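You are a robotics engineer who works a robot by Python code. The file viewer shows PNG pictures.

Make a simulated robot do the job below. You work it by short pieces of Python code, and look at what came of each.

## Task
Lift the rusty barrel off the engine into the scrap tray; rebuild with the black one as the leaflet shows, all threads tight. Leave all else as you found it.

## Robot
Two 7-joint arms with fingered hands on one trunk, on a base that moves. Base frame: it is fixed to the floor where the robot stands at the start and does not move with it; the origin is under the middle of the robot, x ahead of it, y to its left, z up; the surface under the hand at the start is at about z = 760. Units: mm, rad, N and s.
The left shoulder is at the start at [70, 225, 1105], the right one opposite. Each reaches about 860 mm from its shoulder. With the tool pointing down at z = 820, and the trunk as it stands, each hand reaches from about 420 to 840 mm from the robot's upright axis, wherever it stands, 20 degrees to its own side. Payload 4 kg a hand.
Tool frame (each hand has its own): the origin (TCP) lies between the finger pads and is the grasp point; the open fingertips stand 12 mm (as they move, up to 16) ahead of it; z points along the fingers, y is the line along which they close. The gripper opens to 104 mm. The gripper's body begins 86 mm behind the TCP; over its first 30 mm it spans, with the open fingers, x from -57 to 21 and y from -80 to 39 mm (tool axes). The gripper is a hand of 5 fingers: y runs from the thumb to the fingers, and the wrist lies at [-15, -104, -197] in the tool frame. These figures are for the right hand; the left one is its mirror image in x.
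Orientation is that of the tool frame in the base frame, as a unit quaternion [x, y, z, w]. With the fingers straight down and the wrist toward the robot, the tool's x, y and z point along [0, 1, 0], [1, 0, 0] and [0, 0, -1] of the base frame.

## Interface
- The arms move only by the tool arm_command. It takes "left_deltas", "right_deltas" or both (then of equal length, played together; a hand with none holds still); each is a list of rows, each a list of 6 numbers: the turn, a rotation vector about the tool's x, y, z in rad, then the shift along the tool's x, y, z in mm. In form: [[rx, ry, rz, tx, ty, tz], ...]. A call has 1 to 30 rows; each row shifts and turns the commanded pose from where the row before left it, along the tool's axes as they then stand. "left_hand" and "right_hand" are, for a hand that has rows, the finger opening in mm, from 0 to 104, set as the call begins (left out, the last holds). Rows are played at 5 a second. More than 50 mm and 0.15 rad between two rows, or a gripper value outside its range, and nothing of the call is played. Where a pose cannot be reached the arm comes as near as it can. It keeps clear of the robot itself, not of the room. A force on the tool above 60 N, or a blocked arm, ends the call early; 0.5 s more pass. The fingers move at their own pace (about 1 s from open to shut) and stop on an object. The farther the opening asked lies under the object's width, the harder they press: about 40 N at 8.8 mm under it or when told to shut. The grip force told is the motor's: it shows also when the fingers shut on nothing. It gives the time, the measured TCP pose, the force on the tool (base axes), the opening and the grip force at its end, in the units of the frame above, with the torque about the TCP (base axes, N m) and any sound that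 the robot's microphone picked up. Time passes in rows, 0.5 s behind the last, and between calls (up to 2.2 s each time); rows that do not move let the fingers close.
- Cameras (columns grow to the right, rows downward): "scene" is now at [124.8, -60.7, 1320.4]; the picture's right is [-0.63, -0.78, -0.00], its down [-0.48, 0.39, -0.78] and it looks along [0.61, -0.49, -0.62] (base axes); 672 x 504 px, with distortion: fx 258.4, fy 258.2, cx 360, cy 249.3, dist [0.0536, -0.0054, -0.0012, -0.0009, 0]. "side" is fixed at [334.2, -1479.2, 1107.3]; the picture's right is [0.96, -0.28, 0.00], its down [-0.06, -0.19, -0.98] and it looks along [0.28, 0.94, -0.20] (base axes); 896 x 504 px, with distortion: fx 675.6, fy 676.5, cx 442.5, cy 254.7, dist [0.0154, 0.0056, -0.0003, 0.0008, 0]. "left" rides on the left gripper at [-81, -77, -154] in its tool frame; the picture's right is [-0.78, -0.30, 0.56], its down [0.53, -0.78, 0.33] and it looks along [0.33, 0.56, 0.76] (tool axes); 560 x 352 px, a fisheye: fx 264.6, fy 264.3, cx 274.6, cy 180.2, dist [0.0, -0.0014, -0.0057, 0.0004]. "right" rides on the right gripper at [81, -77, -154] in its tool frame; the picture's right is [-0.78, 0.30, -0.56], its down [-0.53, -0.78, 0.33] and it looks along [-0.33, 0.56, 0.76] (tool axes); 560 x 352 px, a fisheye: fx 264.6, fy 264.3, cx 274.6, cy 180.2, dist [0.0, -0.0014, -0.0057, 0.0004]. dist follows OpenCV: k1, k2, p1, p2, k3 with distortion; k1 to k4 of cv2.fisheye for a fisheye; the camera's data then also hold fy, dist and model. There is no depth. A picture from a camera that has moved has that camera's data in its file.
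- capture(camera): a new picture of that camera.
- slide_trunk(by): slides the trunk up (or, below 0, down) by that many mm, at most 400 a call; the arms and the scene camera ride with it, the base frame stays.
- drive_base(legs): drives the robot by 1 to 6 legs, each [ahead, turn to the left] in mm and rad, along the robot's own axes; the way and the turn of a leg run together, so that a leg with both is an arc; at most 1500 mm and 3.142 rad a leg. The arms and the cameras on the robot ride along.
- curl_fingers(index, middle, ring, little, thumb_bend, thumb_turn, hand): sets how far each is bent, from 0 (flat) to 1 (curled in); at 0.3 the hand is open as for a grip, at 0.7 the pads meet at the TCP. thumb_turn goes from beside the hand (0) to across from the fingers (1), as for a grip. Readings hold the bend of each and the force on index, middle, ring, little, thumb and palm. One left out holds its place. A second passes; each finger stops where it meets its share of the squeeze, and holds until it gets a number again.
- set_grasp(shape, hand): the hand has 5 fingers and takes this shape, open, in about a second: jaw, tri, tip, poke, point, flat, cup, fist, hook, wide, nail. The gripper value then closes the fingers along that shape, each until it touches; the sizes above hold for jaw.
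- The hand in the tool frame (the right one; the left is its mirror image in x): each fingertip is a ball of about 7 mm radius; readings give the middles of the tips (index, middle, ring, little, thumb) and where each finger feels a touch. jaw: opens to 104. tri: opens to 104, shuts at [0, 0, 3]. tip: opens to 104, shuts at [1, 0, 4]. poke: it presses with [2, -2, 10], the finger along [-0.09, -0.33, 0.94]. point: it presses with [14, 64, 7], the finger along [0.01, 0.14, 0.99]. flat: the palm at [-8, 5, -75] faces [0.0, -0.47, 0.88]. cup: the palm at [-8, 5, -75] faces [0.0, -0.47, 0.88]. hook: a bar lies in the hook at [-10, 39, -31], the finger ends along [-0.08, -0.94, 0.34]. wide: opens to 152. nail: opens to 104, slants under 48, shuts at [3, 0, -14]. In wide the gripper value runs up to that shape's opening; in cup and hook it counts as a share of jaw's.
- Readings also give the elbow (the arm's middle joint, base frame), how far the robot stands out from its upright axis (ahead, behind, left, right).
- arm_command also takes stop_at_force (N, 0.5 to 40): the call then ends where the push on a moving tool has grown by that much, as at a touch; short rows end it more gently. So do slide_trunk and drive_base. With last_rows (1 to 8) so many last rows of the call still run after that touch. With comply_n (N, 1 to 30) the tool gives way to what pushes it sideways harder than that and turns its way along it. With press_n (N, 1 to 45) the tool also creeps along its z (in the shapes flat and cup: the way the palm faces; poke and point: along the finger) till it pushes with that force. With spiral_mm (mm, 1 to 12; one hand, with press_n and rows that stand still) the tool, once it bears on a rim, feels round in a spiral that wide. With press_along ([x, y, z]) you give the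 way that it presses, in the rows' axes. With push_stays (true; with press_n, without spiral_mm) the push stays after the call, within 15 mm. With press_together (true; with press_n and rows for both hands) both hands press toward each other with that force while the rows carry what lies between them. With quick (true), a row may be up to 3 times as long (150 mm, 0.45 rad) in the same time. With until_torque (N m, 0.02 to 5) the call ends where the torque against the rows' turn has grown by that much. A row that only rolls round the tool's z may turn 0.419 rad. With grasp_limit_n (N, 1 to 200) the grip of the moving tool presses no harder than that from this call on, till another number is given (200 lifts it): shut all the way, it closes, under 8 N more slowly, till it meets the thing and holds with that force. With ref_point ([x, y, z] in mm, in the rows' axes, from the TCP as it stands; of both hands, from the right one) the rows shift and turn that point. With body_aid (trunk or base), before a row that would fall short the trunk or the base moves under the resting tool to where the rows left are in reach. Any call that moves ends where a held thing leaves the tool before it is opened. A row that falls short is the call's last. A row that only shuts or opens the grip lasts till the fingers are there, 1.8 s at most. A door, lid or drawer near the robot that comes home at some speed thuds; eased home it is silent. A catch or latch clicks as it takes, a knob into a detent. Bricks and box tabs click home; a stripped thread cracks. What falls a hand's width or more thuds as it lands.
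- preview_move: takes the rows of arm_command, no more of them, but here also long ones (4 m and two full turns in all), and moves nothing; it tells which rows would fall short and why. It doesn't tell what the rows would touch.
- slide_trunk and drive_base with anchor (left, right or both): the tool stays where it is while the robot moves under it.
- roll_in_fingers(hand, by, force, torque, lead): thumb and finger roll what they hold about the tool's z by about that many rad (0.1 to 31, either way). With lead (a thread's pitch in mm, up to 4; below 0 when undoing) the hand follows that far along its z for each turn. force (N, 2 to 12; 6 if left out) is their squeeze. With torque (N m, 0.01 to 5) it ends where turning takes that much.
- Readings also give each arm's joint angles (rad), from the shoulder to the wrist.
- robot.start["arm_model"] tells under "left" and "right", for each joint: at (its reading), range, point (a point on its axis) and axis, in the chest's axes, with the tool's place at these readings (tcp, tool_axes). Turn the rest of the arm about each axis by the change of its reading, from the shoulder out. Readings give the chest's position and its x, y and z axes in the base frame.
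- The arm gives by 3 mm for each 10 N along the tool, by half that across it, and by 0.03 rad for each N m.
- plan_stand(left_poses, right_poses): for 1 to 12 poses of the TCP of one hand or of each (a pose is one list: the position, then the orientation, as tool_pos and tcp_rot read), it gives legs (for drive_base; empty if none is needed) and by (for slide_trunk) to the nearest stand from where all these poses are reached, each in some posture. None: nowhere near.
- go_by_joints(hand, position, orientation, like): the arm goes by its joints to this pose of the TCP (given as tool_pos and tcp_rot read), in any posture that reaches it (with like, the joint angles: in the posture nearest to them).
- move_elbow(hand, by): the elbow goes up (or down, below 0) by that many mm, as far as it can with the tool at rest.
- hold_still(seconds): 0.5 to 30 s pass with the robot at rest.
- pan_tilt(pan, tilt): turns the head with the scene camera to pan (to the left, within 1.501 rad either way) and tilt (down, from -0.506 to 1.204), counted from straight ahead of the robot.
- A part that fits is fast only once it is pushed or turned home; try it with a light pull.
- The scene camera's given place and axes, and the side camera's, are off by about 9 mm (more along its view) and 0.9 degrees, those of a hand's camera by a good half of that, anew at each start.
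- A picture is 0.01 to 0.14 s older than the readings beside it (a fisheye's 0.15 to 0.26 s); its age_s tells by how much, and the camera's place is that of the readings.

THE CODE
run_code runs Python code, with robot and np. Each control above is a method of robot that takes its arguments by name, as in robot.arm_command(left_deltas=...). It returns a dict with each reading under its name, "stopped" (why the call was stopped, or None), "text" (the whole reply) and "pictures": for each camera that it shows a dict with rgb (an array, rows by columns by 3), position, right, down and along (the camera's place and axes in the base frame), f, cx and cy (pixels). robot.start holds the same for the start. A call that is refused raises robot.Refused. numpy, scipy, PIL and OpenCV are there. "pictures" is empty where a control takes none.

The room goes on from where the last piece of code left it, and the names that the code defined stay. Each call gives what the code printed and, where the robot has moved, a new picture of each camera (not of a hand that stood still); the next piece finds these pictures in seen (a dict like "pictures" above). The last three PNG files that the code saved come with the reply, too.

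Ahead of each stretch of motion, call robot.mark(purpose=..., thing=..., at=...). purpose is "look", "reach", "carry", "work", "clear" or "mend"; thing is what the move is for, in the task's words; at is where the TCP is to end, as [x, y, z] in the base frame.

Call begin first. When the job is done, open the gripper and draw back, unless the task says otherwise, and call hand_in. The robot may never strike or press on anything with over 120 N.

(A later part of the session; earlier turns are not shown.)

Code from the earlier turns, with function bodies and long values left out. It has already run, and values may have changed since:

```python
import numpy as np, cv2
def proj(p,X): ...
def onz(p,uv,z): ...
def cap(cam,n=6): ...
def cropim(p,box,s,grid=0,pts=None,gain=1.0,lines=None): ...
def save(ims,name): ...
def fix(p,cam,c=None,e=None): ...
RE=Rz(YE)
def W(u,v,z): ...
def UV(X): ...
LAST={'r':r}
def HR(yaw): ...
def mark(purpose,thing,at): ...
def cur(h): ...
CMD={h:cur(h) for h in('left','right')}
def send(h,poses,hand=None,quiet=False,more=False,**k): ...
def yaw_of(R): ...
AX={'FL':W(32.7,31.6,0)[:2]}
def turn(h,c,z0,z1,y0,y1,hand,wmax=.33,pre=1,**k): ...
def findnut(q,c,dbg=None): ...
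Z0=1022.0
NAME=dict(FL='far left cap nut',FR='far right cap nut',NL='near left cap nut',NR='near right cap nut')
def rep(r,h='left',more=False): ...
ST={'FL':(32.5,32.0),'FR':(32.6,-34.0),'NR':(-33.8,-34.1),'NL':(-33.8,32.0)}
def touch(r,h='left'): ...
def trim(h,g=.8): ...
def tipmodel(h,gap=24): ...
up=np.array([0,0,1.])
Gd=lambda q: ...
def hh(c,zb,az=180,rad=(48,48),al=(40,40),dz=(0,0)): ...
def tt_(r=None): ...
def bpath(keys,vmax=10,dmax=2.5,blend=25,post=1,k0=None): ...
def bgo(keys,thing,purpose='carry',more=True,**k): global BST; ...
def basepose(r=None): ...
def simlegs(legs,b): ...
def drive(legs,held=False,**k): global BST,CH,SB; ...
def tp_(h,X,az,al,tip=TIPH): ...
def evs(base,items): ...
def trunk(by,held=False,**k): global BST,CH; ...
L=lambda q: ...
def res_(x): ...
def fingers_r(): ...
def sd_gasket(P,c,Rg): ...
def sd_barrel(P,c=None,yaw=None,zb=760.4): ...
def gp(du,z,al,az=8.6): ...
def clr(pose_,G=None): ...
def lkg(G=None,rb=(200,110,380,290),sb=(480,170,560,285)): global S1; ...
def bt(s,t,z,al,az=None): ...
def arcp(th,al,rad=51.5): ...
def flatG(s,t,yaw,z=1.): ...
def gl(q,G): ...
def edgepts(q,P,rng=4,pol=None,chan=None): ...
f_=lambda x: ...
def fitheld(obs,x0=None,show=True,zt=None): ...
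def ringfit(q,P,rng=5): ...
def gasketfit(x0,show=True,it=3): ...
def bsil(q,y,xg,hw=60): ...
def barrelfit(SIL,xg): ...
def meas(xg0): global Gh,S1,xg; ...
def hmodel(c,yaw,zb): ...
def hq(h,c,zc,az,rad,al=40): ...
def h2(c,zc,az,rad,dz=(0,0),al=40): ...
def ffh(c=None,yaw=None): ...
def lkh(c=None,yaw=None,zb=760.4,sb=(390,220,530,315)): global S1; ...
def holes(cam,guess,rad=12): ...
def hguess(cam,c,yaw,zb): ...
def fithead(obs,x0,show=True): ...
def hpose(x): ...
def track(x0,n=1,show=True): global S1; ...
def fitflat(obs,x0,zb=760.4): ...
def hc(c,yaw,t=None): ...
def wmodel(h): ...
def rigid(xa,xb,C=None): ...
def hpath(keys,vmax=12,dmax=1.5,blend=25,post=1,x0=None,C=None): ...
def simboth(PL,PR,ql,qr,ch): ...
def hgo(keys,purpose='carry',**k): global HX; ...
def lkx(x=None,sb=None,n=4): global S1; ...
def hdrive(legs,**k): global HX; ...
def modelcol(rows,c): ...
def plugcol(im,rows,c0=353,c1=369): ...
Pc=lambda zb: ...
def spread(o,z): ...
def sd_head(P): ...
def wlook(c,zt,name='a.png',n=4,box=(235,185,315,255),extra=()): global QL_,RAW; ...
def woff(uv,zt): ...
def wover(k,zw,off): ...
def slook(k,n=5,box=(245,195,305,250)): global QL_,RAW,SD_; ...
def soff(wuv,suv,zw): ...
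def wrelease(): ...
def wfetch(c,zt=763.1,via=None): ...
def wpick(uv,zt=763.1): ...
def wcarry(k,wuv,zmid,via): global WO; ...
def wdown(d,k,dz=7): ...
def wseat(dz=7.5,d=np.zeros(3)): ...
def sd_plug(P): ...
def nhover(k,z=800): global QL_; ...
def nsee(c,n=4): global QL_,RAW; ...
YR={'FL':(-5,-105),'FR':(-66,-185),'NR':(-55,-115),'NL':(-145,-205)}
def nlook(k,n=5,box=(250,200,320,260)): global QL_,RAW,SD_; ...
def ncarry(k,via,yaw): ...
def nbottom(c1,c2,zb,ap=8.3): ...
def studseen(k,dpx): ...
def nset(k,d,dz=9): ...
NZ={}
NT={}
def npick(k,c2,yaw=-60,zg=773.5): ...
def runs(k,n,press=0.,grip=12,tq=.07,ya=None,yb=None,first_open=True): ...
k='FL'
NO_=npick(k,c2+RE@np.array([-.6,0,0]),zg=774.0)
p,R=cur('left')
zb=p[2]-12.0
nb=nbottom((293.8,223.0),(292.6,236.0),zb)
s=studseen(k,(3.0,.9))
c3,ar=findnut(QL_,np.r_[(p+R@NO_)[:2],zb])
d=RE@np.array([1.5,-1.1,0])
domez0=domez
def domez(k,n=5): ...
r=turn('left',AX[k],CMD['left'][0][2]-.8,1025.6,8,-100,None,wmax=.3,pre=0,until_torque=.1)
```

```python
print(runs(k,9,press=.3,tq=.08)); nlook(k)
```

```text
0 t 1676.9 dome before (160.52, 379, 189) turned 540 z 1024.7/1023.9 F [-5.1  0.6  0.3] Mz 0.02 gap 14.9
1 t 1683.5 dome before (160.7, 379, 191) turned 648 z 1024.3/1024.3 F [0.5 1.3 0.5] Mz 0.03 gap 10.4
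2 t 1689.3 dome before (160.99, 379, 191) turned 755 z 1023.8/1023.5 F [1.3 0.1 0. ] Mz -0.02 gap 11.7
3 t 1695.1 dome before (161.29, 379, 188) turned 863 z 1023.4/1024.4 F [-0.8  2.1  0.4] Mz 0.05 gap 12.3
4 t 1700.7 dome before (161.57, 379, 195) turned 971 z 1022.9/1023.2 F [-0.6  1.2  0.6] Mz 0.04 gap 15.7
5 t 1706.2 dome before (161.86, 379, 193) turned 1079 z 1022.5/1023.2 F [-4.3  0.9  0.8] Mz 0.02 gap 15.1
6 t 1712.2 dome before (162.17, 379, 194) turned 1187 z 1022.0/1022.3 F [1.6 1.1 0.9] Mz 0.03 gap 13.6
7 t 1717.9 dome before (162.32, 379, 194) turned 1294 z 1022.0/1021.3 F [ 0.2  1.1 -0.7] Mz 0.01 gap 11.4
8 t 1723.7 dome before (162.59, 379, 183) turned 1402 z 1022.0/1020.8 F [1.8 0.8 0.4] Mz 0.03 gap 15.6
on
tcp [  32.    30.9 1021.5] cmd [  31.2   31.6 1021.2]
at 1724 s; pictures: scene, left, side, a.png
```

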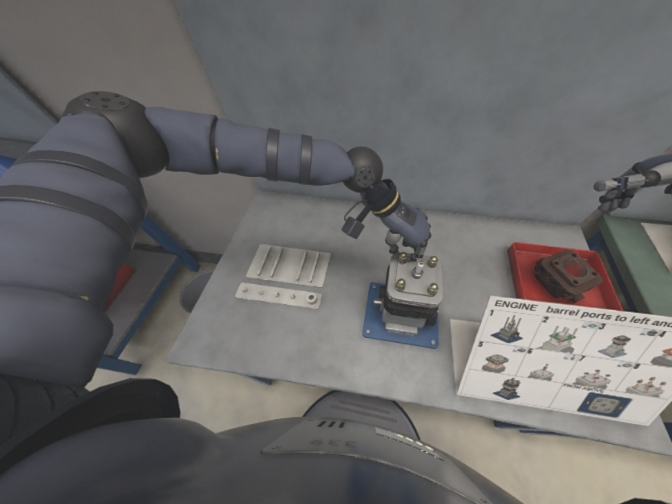

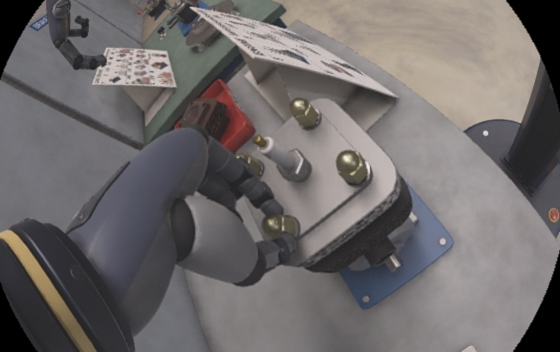

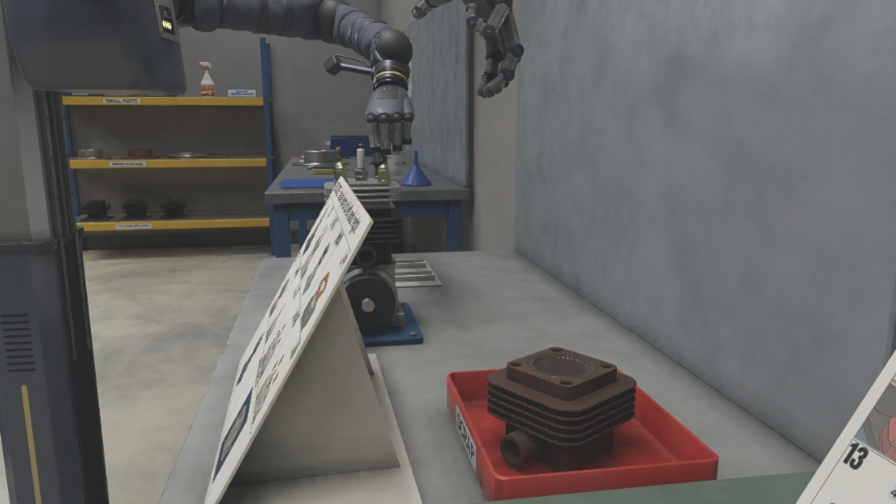

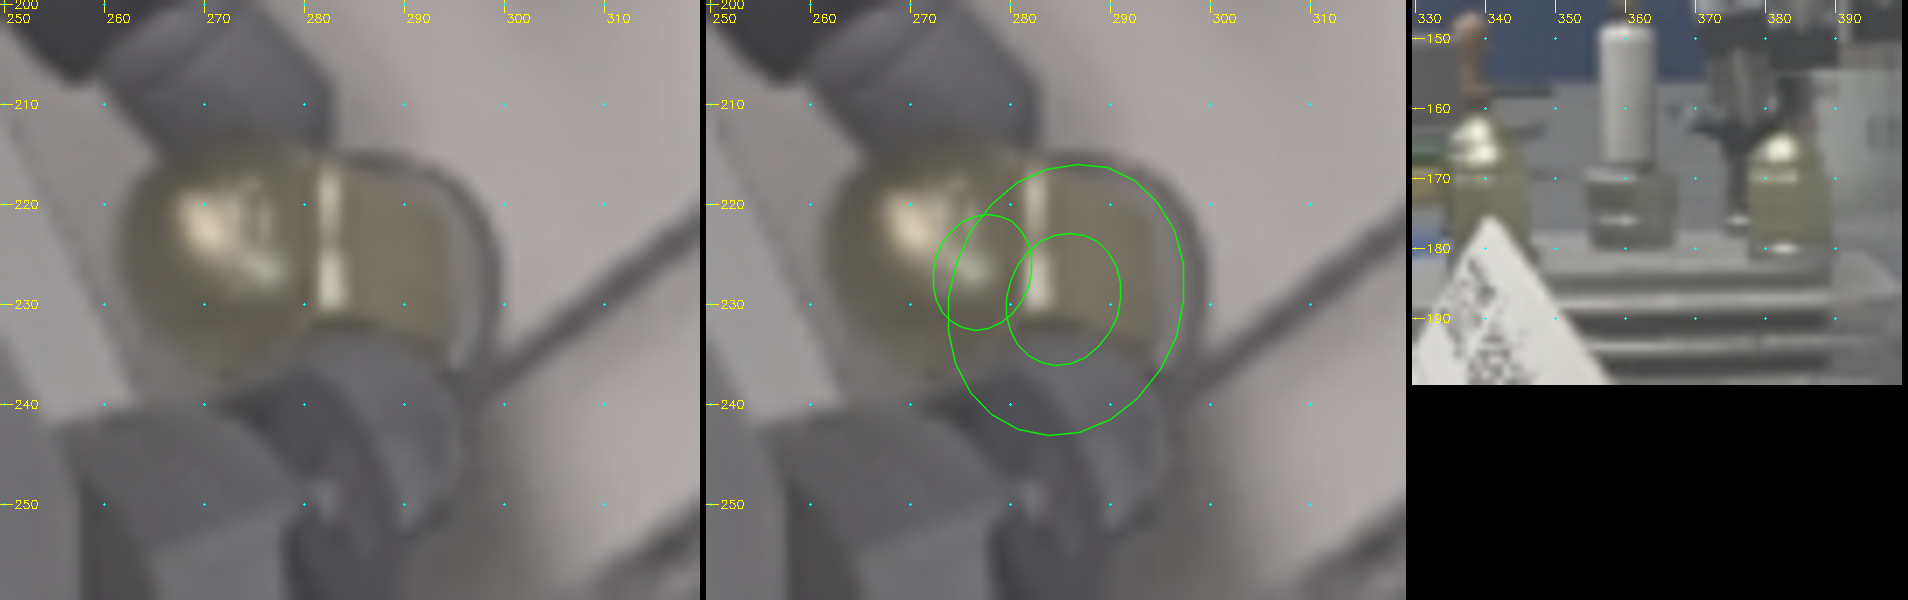

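```python
c=W(31.7,31.1,0)[:2]; AX[k]=c
r=turn('left',c,CMD['left'][0][2],1021.5,-100,8,25,wmax=.4,quiet=True); print(domez(k))
r=turn('left',c,1021.5,1021.2,8,-100,0,wmax=.13,grasp_limit_n=24,until_torque=.11); print(r['left_finger forces'],r['left_fingertips'][0],r['left_fingertips'][4],touch(r))
nlook(k)
```

```text
(163.01, 379, 187)
t 1730.3 left uvz [  34.35   30.65 1020.6 ] rpy [  0.03   0.11 -64.25] F [-0.43  1.16  0.7 ] M [ 0.04 -0.01  0.08] gap 14.7 grip 24.3 stop: stopped in row 13 (left hand): the torque grew by the amount asked; the commanded pose is now the measured one
[21.2, 0.1, 0.0, 0.0, 22.6, 0.0] [-1.2, 12.1, 3.2] [-4.1, -13.9, 1.7] ['left_touch: [[-2.4, 9.1, 3.1], -, -, -, [-2.5, -9.6, 1.9]]']
tcp [  34.    31.2 1020.9] cmd [  34.    31.2 1020.9]
at 1730 s; pictures: scene, left, side, a.png
```

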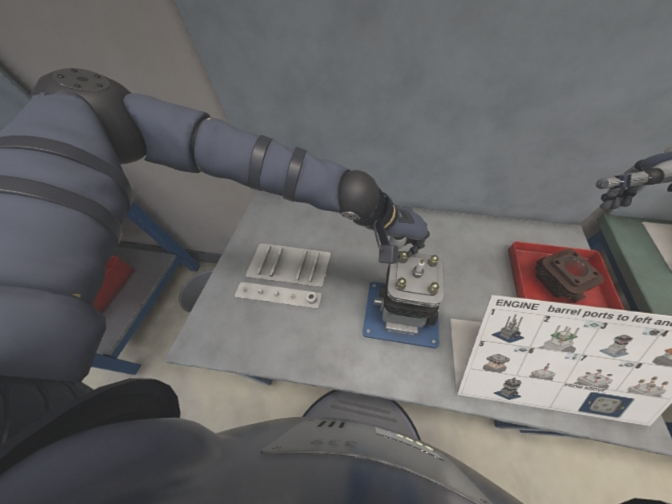

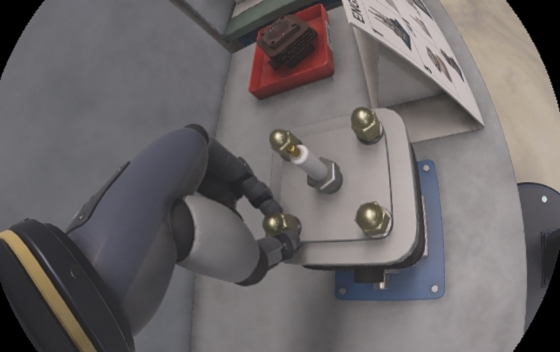

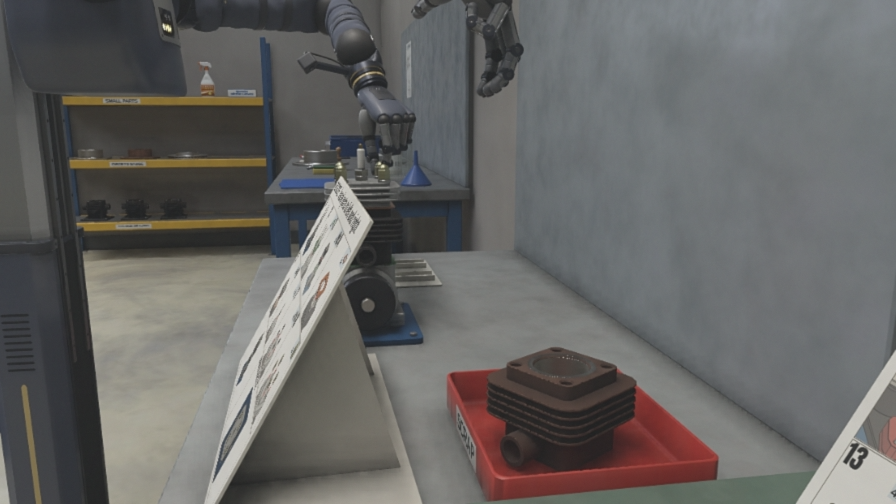

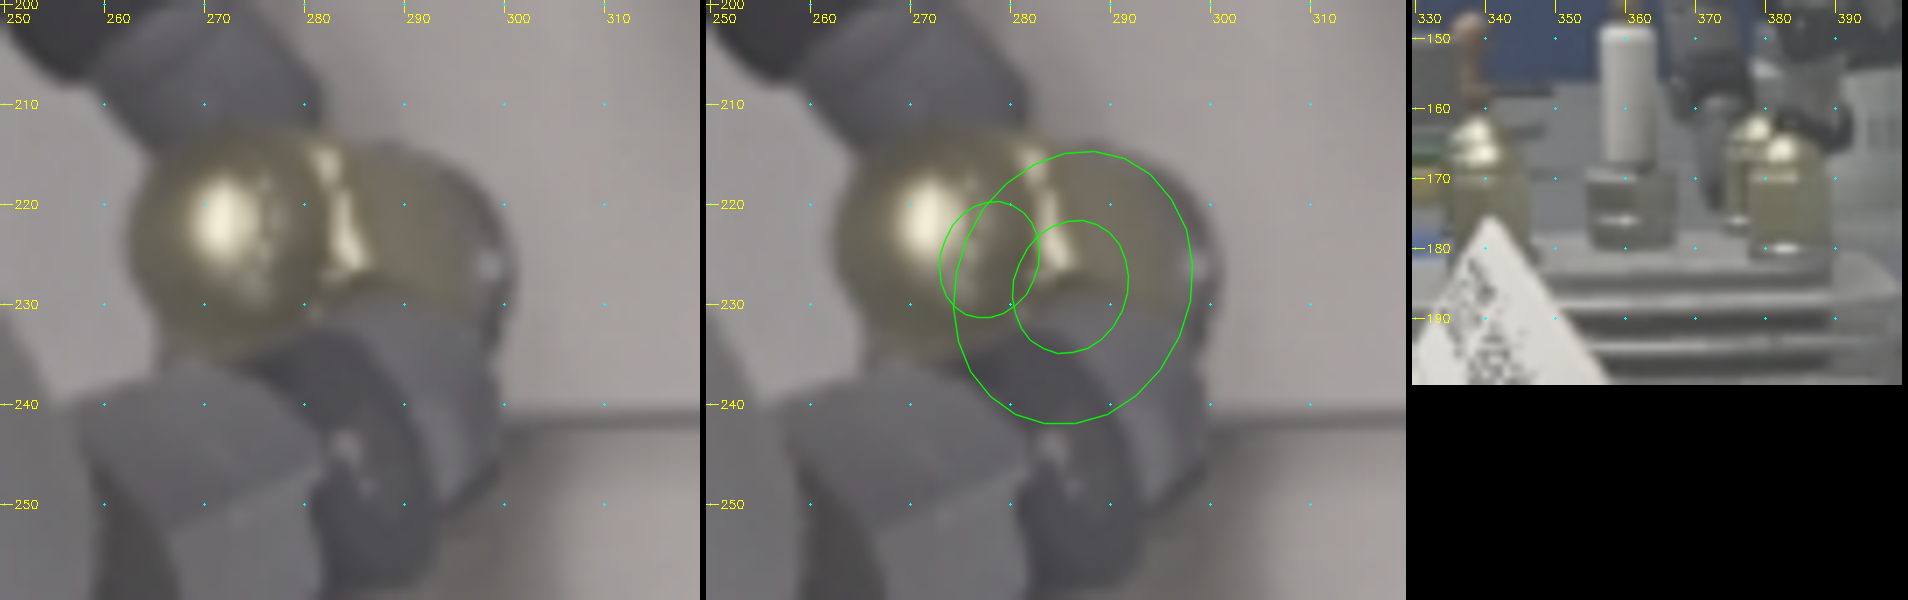

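```python
def mz(n=1):
    return LAST['r']['left_moment'][2]
p,R=CMD['left']; y0=yaw_of(R); p=p+RE@np.array([-.5,0,0])
r=send('left',[(p,HR(y0-a)) for a in (2,4,6,8,10,12,14,16,16,16)],until_torque=.13); print(r['left_finger forces'],r['left_fingertips'][0],r['left_fingertips'][4],touch(r))
print([l for l in r['text'].split('\n') if 'mean' in l])
nlook(k)
```

```text
t 1733.1 left uvz [  25.62   28.68 1018.  ] rpy [ -0.11   0.02 -80.15] F [-11.45   0.75   1.  ] M [-0.02  0.01  0.17] gap 13.0 grip 23.9 stop: None
[18.7, 0.1, 0.0, 0.0, 22.1, 0.0] [-2.1, 8.1, 2.8] [2.5, -12.8, 0.9] ['left_touch: [[0.3, 5.7, 2.7], -, -, -, [3.8, -8.5, 2.6]]']
['left_mean force: [-11.85, 1.14, 0.26]', 'right_mean force: [-0.03, 0.81, 0.11]']
cam/tcp differ [-0.44  1.6   2.94]
tcp [  25.    30.2 1020.9] cmd [  33.5   31.2 1020.9]
at 1733 s; pictures: scene, left, side, a.png
```

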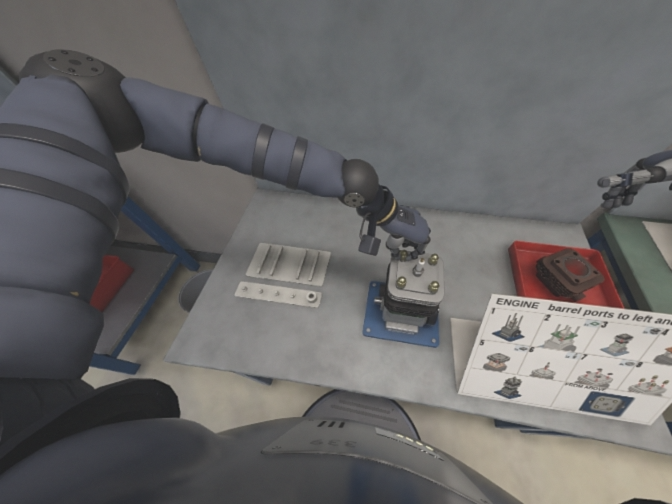

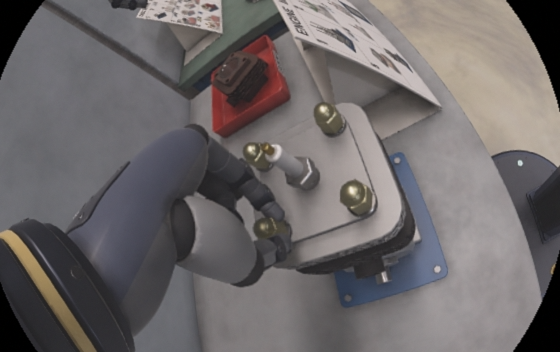

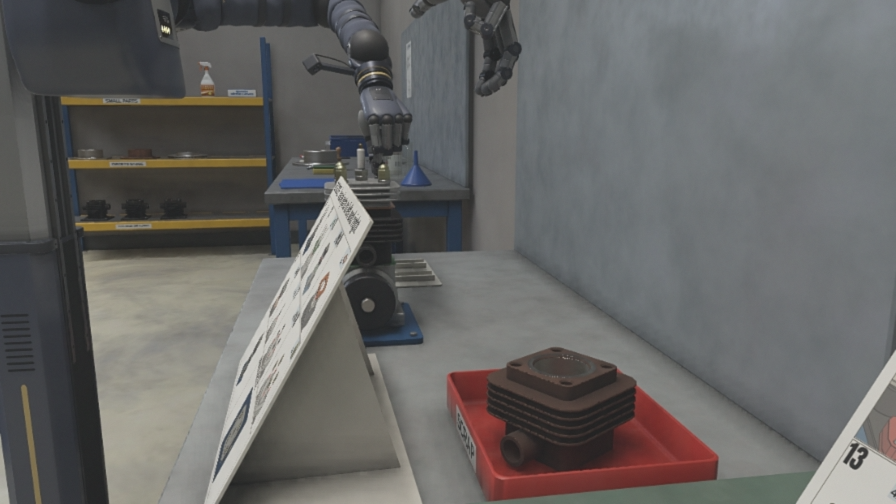

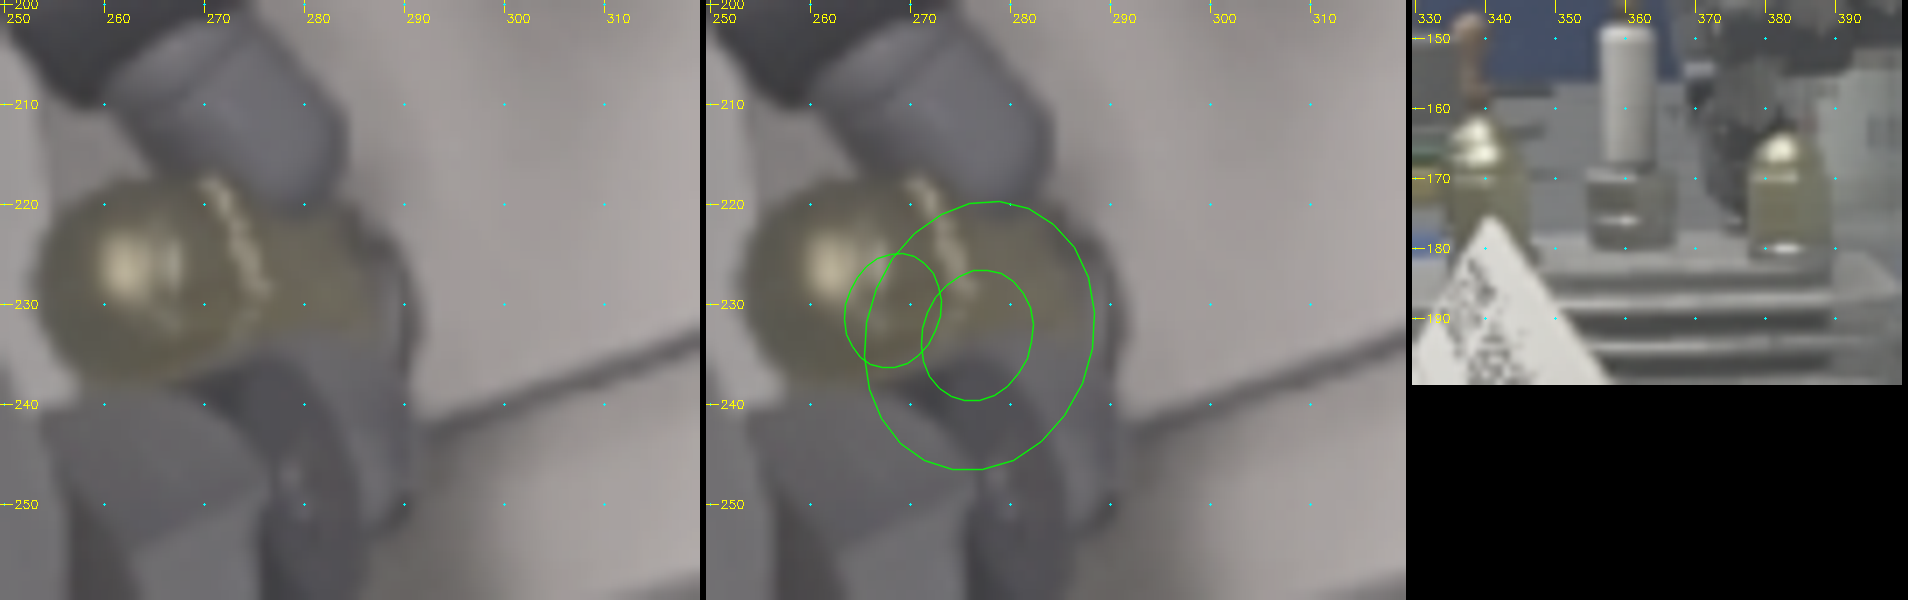

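```python
p,R=CMD['left']; M=tipmodel('left',28)
c=W(32,31.2,0)
ps=[(p,R)]*2+[(np.r_[(p[:2]+c[:2])/2,1022],R)]+[(np.r_[c[:2],z],HR(y)) for z,y in ((1028,-80),(1042,-77),(1058,-70),(1072,-62),(1081,-54),(1085,-47),(1086,-41),(1086,-36),(1086,-33))]
cl=[int((sd_plug(a+M[:,:3]@b.T)-M[:,3]).min()) for a,b in ps]; print(cl); assert min(cl)>=8
mark('clear',NAME['FL'],ps[-1][0])
r=send('left',ps,28); print(r['left_finger forces'],touch(r))
if not r['stopped']:
    mark('reach',NAME['FL'],np.r_[c[:2],Z0])
    r=rep(robot.set_grasp(shape='tri',hand='left'),'left'); print(r['left_fingertips'],r['left_bend'])
    QL_=fix(cap('left',6),'left')
    save([cropim(QL_,(260,130,420,280),8,10,None,1.3)],'a.png')
```

```text
[17, 17, 16, 17, 22, 27, 31, 37, 41, 42, 40, 39]
t 1737.3 left uvz [  32.52   29.04 1086.5 ] rpy [ -0.22  -0.14 -33.13] F [ 0.32 -0.17  0.  ] M [ 0.02 -0.03 -0.02] gap 28.8 grip 0.0 stop: None
[0.1, 0.0, 0.1, 0.1, 0.0, 0.0] []
t 1738.2 left uvz [  32.41   29.13 1086.6 ] rpy [ -0.22  -0.14 -33.29] F [ 0.86 -0.51 -0.1 ] M [ 0.03 -0.02  0.  ] gap 101.1 grip 0.0 stop: None
[[-8.5, 58.3, 3.3], [9.2, 54.7, 4.1], [24.9, -7.1, -55.5], [36.8, -7.9, -61.9], [0.4, -58.8, 1.4]] [0.3, 0.34, 0.95, 0.96, 0.3, 0.97]
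at 1738 s; pictures: scene, left, side, a.png
```

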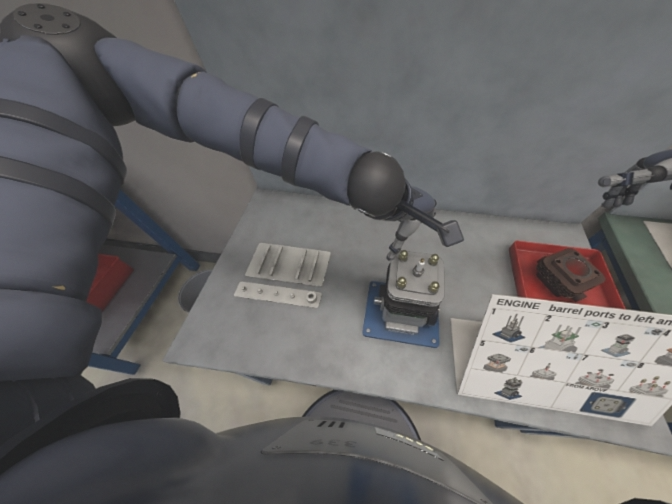

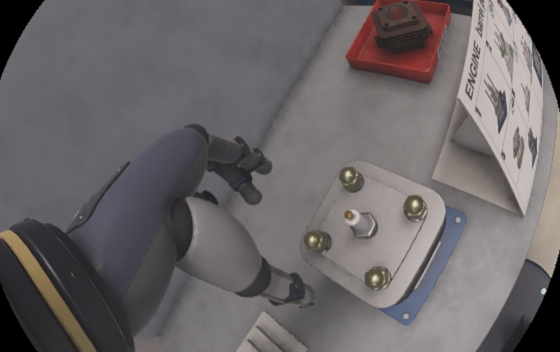

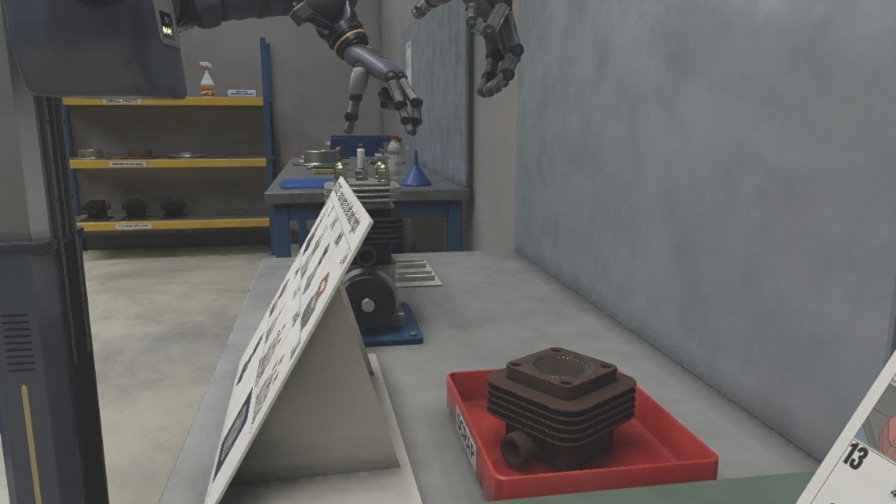

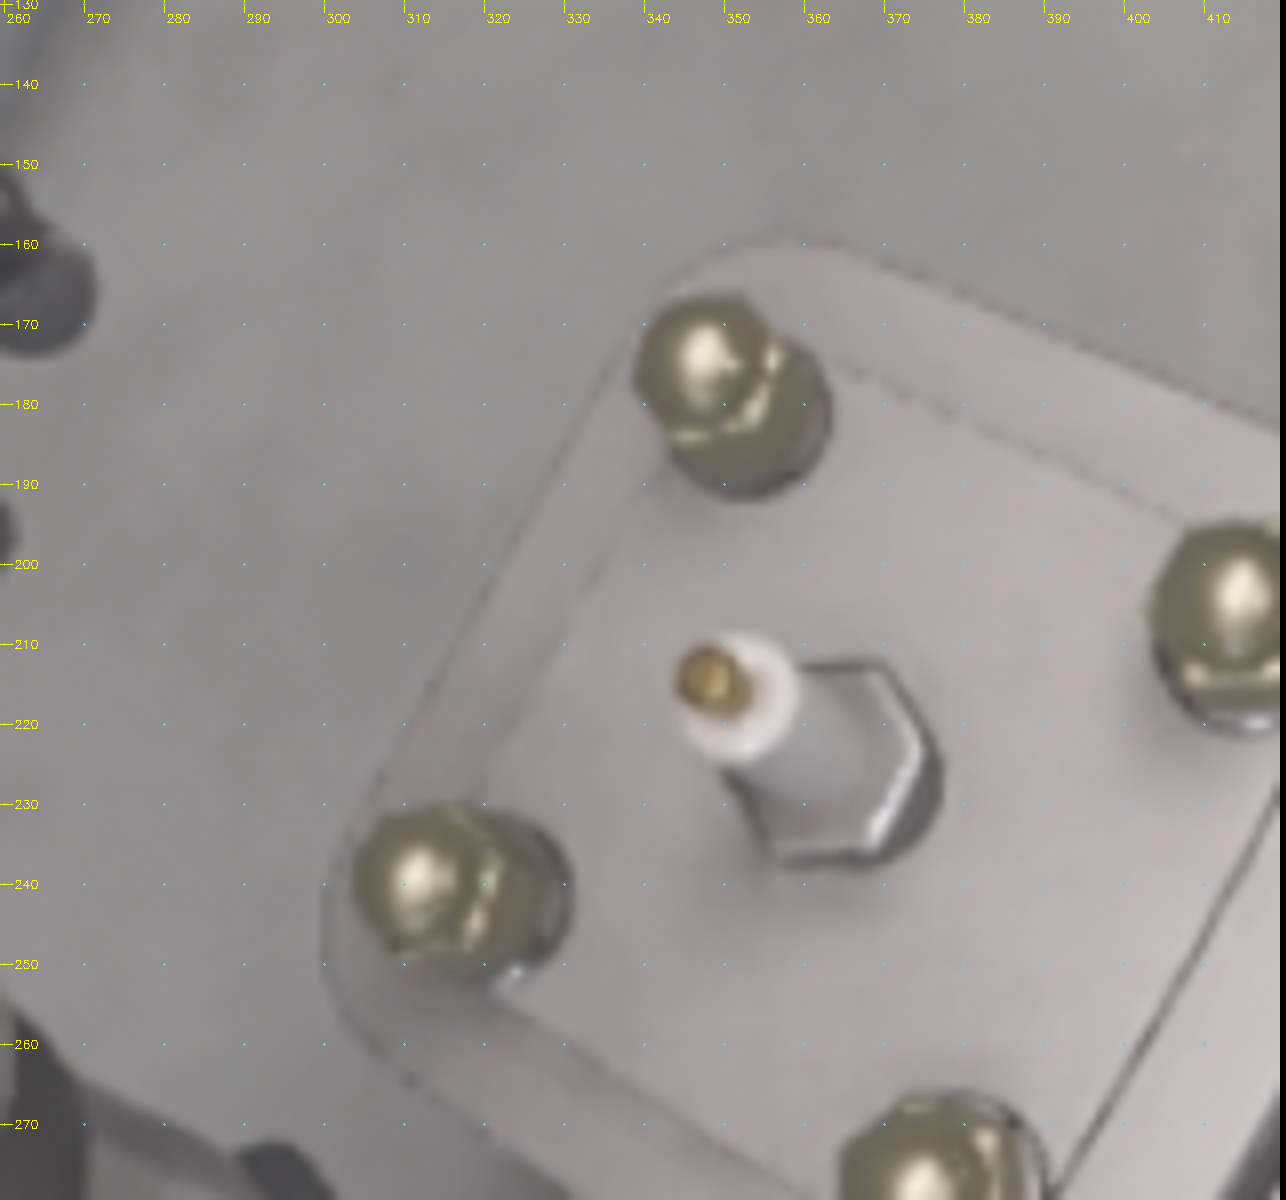

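```python
Q0_=QL_
ims=[]
for kk in ('FL','FR','NR','NL'):
    u,v=np.ravel(proj(QL_,W(*ST[kk],1020))); b=(int(u)-18,int(v)-18,int(u)+18,int(v)+18); ims.append(cropim(QL_,b,13,5,None,1.6))
save(ims,'a.png')
```

```text
at 1738 s; pictures: a.png
```

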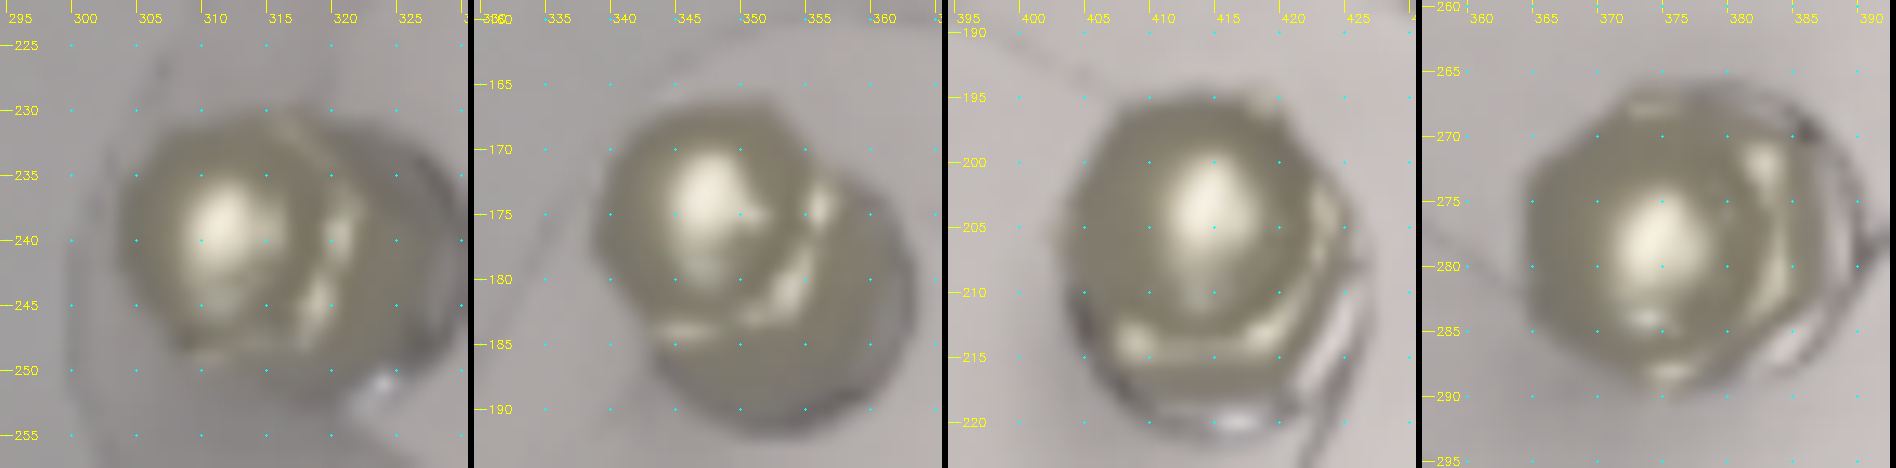

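```python
def hexang(q,px,z=1025.):
    P=np.array([UV(onz(q,p_,z)) for p_ in px])[:,:2]; c=P.mean(0); d=P-c; a=np.arctan2(d[:,1],d[:,0]); 
    return np.round(c,1),round(np.degrees(np.angle(np.exp(6j*a).sum())/6),1),round(np.linalg.norm(d,axis=1).mean(),1)
HX={'FL':[(316.5,229.8),(322,237.5),(318,248),(308.5,249),(303.5,241),(307,231.5)],
'FR':[(352,166.3),(357.3,174),(353.3,183),(343.5,184.7),(338.6,177),(342.5,168)],
'NR':[(419.3,194.5),(425,204.5),(419.5,215),(408,215.3),(402.5,205.5),(408,195.3)],
'NL':[(373.3,266.3),(384,271),(385,283),(375,290),(364.5,284),(364.5,273)]}
HA={kk:hexang(Q0_,v) for kk,v in HX.items()}; print(HA)
def trimodel(gap):
    M=tipmodel('left',gap); g=gap/2+7
    A=M[:4].copy(); A[:,0]=[-8.5,-8.5,-8,-8]; B=M[:4].copy(); B[:,0]=[9.2,9.5,10,10]
    return np.vstack([A,B,M[4:]])
for kk,ys in (('FL',range(0,-110,-10)),('NR',range(-40,-130,-10)),('FR',range(-60,-190,-10)),('NL',range(-130,-220,-10))):
    M=trimodel(28); print(kk,[(y,int((sd_plug(W(*ST[kk],1022)+M[:,:3]@HR(y).T)-M[:,3]).min())) for y in ys])
```

```text
{'FL': (array([32.1, 31. ]), -21.7, 9.4), 'FR': (array([ 31.8, -34.6]), -27.9, 9.3), 'NR': (array([-34.1, -34.4]), 26.4, 9.5), 'NL': (array([-33.9,  31.2]), 5.0, 9.5)}
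FL [(0, 13), (-10, 18), (-20, 23), (-30, 26), (-40, 26), (-50, 22), (-60, 18), (-70, 14), (-80, 10), (-90, 5), (-100, 1)]
NR [(-40, 5), (-50, 13), (-60, 16), (-70, 18), (-80, 19), (-90, 16), (-100, 12), (-110, 9), (-120, 5)]
FR [(-60, 2), (-70, 4), (-80, 8), (-90, 13), (-100, 18), (-110, 23), (-120, 27), (-130, 26), (-140, 22), (-150, 18), (-160, 14), (-170, 10), (-180, 5)]
NL [(-130, 5), (-140, 13), (-150, 16), (-160, 18), (-170, 19), (-180, 16), (-190, 12), (-200, 9), (-210, 5)]
at 1738 s; pictures: none, as the robot has not moved
```

```python
TY={'FL':-42,'NR':-56,'FR':-108,'NL':-142}
def tsee(k,z=1025.):
    global QL_
    QL_=fix(cap('left',5),'left'); p,R=cur('left'); c=W(*HA[k][0],z)
    hexp=np.array([c+RE@np.array([9.5*np.cos(a),9.5*np.sin(a),0]) for a in np.radians(HA[k][1]+60*np.arange(7))])
    b=(245,195,320,260); save([cropim(QL_,b,10,10,None,1.5),cropim(QL_,b,10,10,None,1.5,[proj(QL_,hexp)])],'a.png')
    print('tcp',np.round(UV(p),1),'cmd',np.round(UV(CMD['left'][0]),1),'nut in tool',np.round(R.T@(c-p),1))
k='FL'; trim('left',.7); R=HR(TY[k]); c=W(*HA[k][0],0)-R@np.array([.3,-.4,0]); p=CMD['left'][0]
mark('reach',NAME[k],np.r_[c[:2],Z0])
ps=[(np.r_[c[:2],z],HR(y)) for z,y in ((1084,-35),(1078,-39),(1068,-42),(1055,-42),(1042,-42),(1032,-42),(1025,-42),(1022.3,-42),(1022.3,-42))]
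r=send('left',ps,28); print(r['left_finger forces'],r['left_fingertips'],touch(r)); tsee(k)
```

```text
t 1740.2 left uvz [  33.42   30.85 1020.  ] rpy [  0.     0.   -41.86] F [0.09 0.11 0.8 ] M [-0.01 -0.04  0.  ] gap 28.3 grip 0.1 stop: None
[0.0, 0.1, 0.0, 0.0, 0.1, 0.1] [[-9.7, 20.8, 4.6], [8.8, 20.6, 4.7], [24.9, -7.1, -55.5], [36.6, -8.1, -61.0], [0.6, -22.2, 3.6]] []
tcp [  33.3   30.8 1020.4] cmd [  32.2   30.5 1022.3] nut in tool [-0.7 -1.  -4.6]
at 1740 s; pictures: scene, left, side, a.png
```

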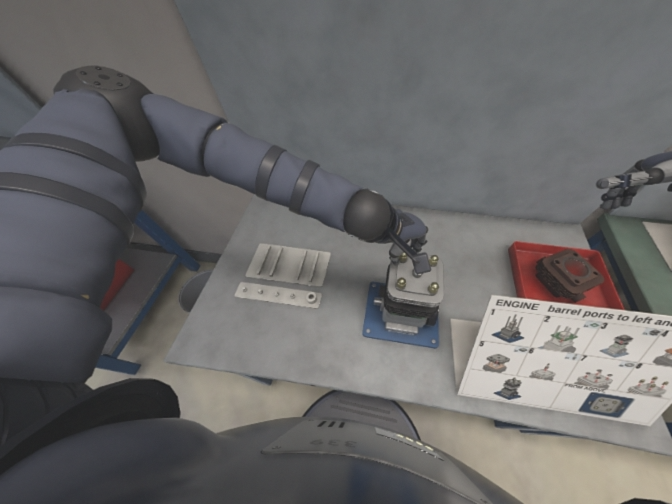

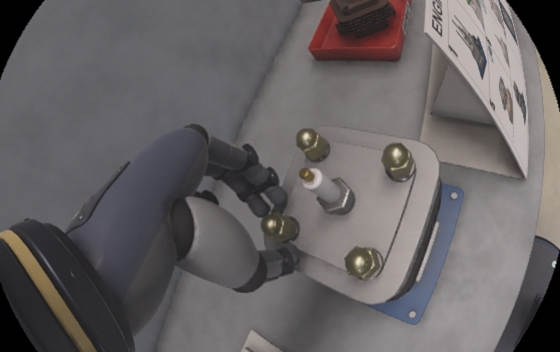

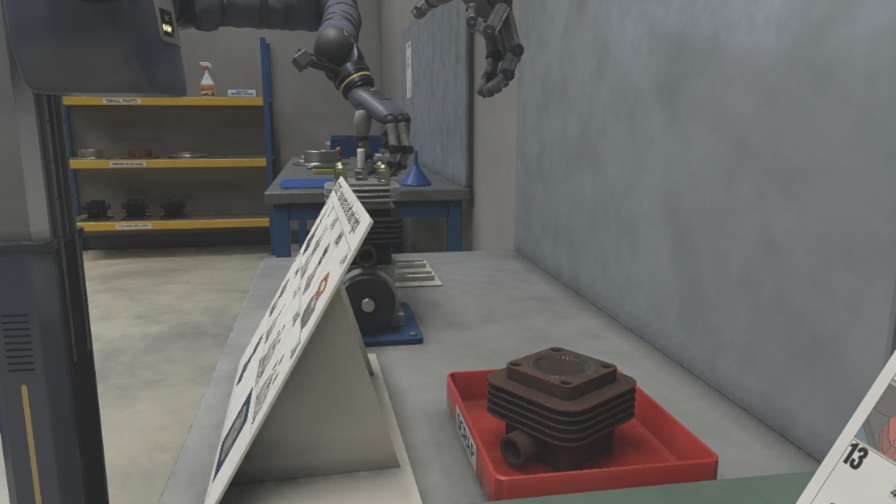

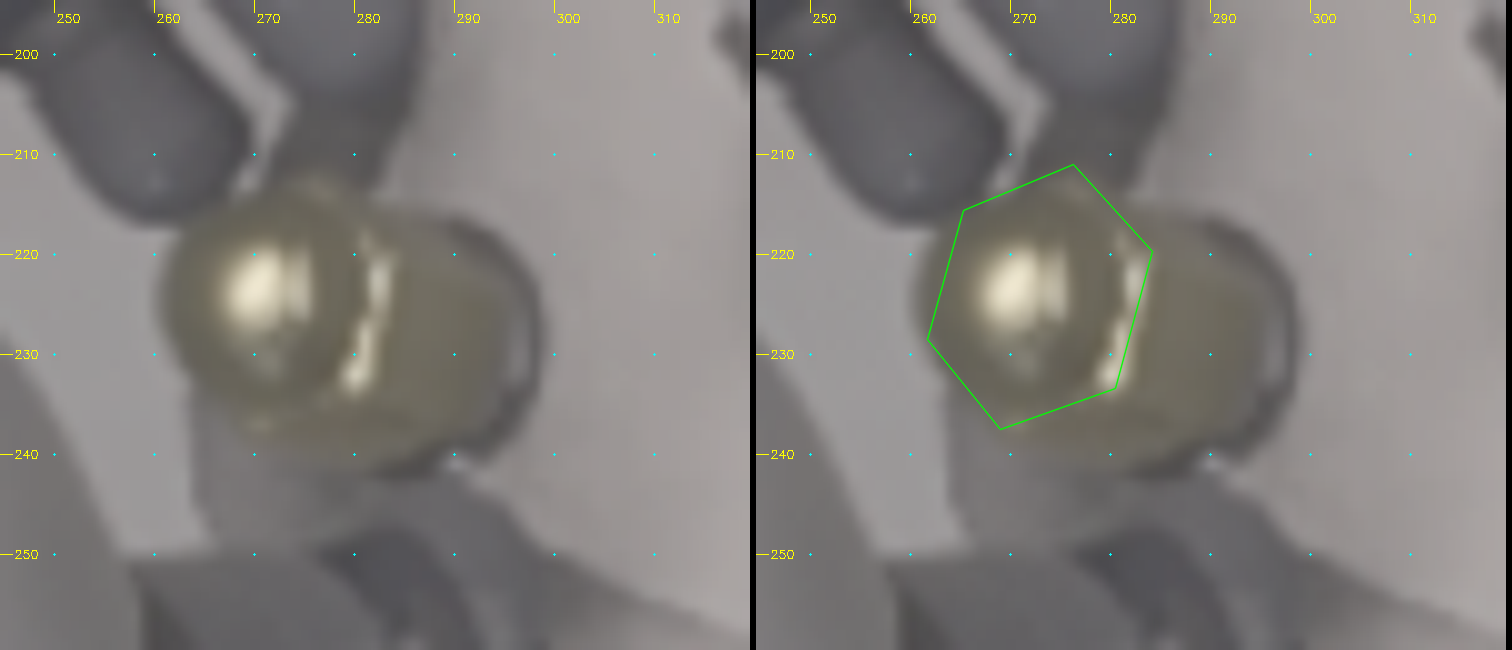

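```python
def nip(k,dz=0.,grip=26,tq=.26,deg=30,step=2.5):
    p,R=CMD['left']; p=p+dz*up; y0=yaw_of(R); mark('work',NAME[k],p)
    r=send('left',[(p,R)]*1+[(p,R)],0,grasp_limit_n=grip,quiet=True)
    if max(r['left_finger forces'])<.7*grip: r=send('left',[(p,R)]*2,quiet=True)
    rep(r); print(r['left_finger forces'],r['left_fingertips'][:2],r['left_fingertips'][4],touch(r))
    if r['stopped'] or np.hypot(*r['left_ft_force'][:2])>9: return r
    r=send('left',[(p,HR(y0-a)) for a in np.arange(step,deg+.1,step)],until_torque=tq); print(r['left_finger forces'],r['left_fingertips'][:2],r['left_fingertips'][4],touch(r))
    return r
r=nip(k,dz=1.); tsee(k)
```

```text
t 1742.4 left uvz [  32.5    31.96 1021.  ] rpy [  0.05  -0.15 -41.86] F [-0.09  0.8  -0.7 ] M [-0.01 -0.04 -0.01] gap 8.7 grip 17.9 stop: None
[10.1, 7.3, 0.1, 0.1, 16.8, 0.1] [[-7.6, 11.7, 4.7], [10.0, 7.9, 2.9]] [-0.2, -13.6, 1.2] ['left_touch: [[-6.5, 6.5, 4.5], [5.5, 4.7, 4.1], -, -, [-1.0, -9.2, 2.7]]']
t 1746.1 left uvz [  33.95   25.17 1026.8 ] rpy [  0.54  -0.23 -72.34] F [  4.67 -10.45   0.7 ] M [-0.03  0.01  0.03] gap 1.0 grip 26.3 stop: None
[8.5, 0.0, 0.1, 0.1, 0.0, 0.0] [[-8.6, 1.8, 2.0], [8.4, 9.6, 5.3]] [8.4, 5.8, -3.8] ['left_touch: [[-5.4, -1.5, 1.5], -, -, -, -]']
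tcp [  33.7   25.3 1026. ] cmd [  32.2   30.5 1023.3] nut in tool [ 0.1 -5.9  1. ]
at 1746 s; pictures: scene, left, side, a.png
```

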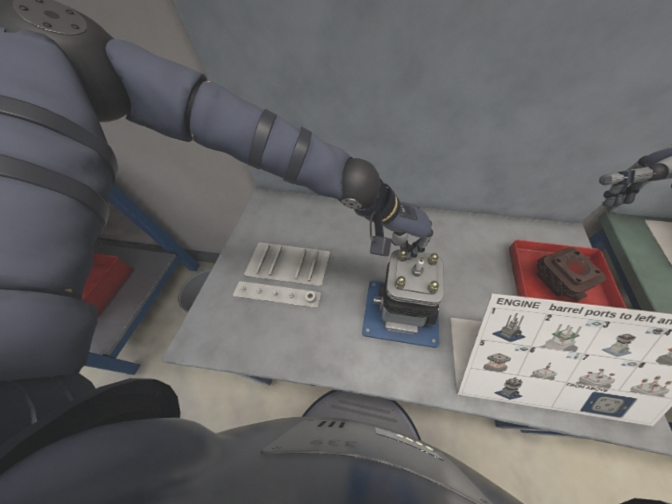

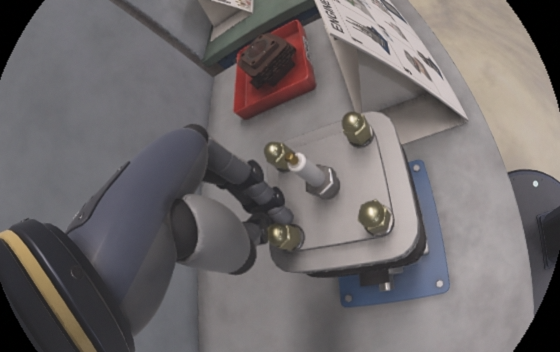

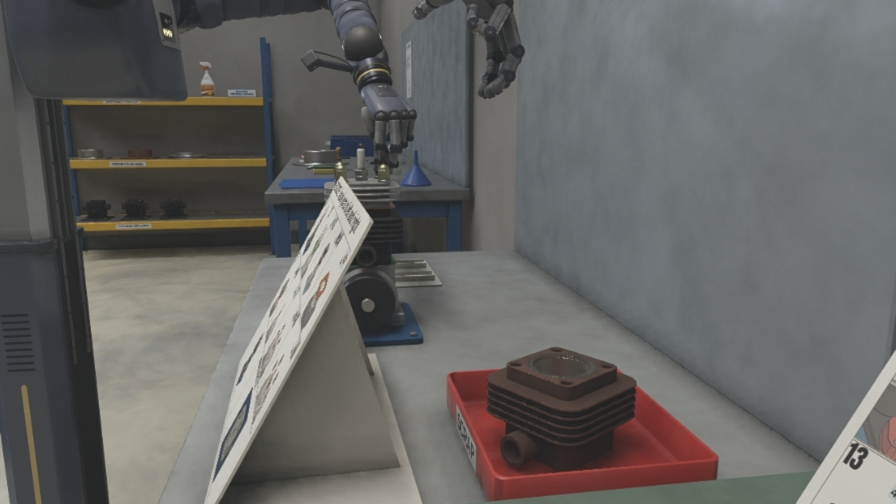

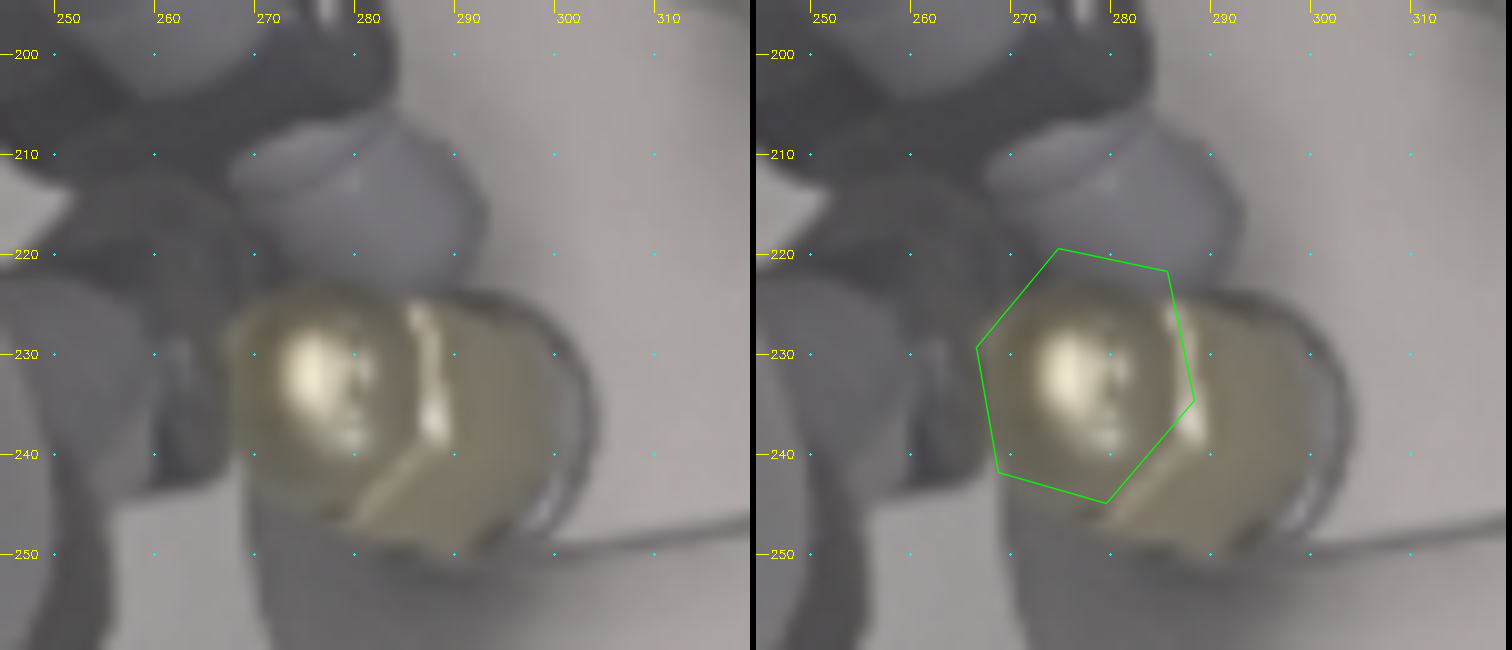

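```python
Q1_=fix(cap('left',10),'left')
save([cropim(Q1_,(260,215,310,255),22,5,None,1.8)],'a.png')
print(hexang(Q1_,[(286.5,224.3),(289.2,238.8),(280,247.5),(269.5,243),(267,229),(275.5,222)]))
```

```text
(array([31.7, 32.6]), -25.5, 9.6)
at 1746 s; pictures: a.png
```

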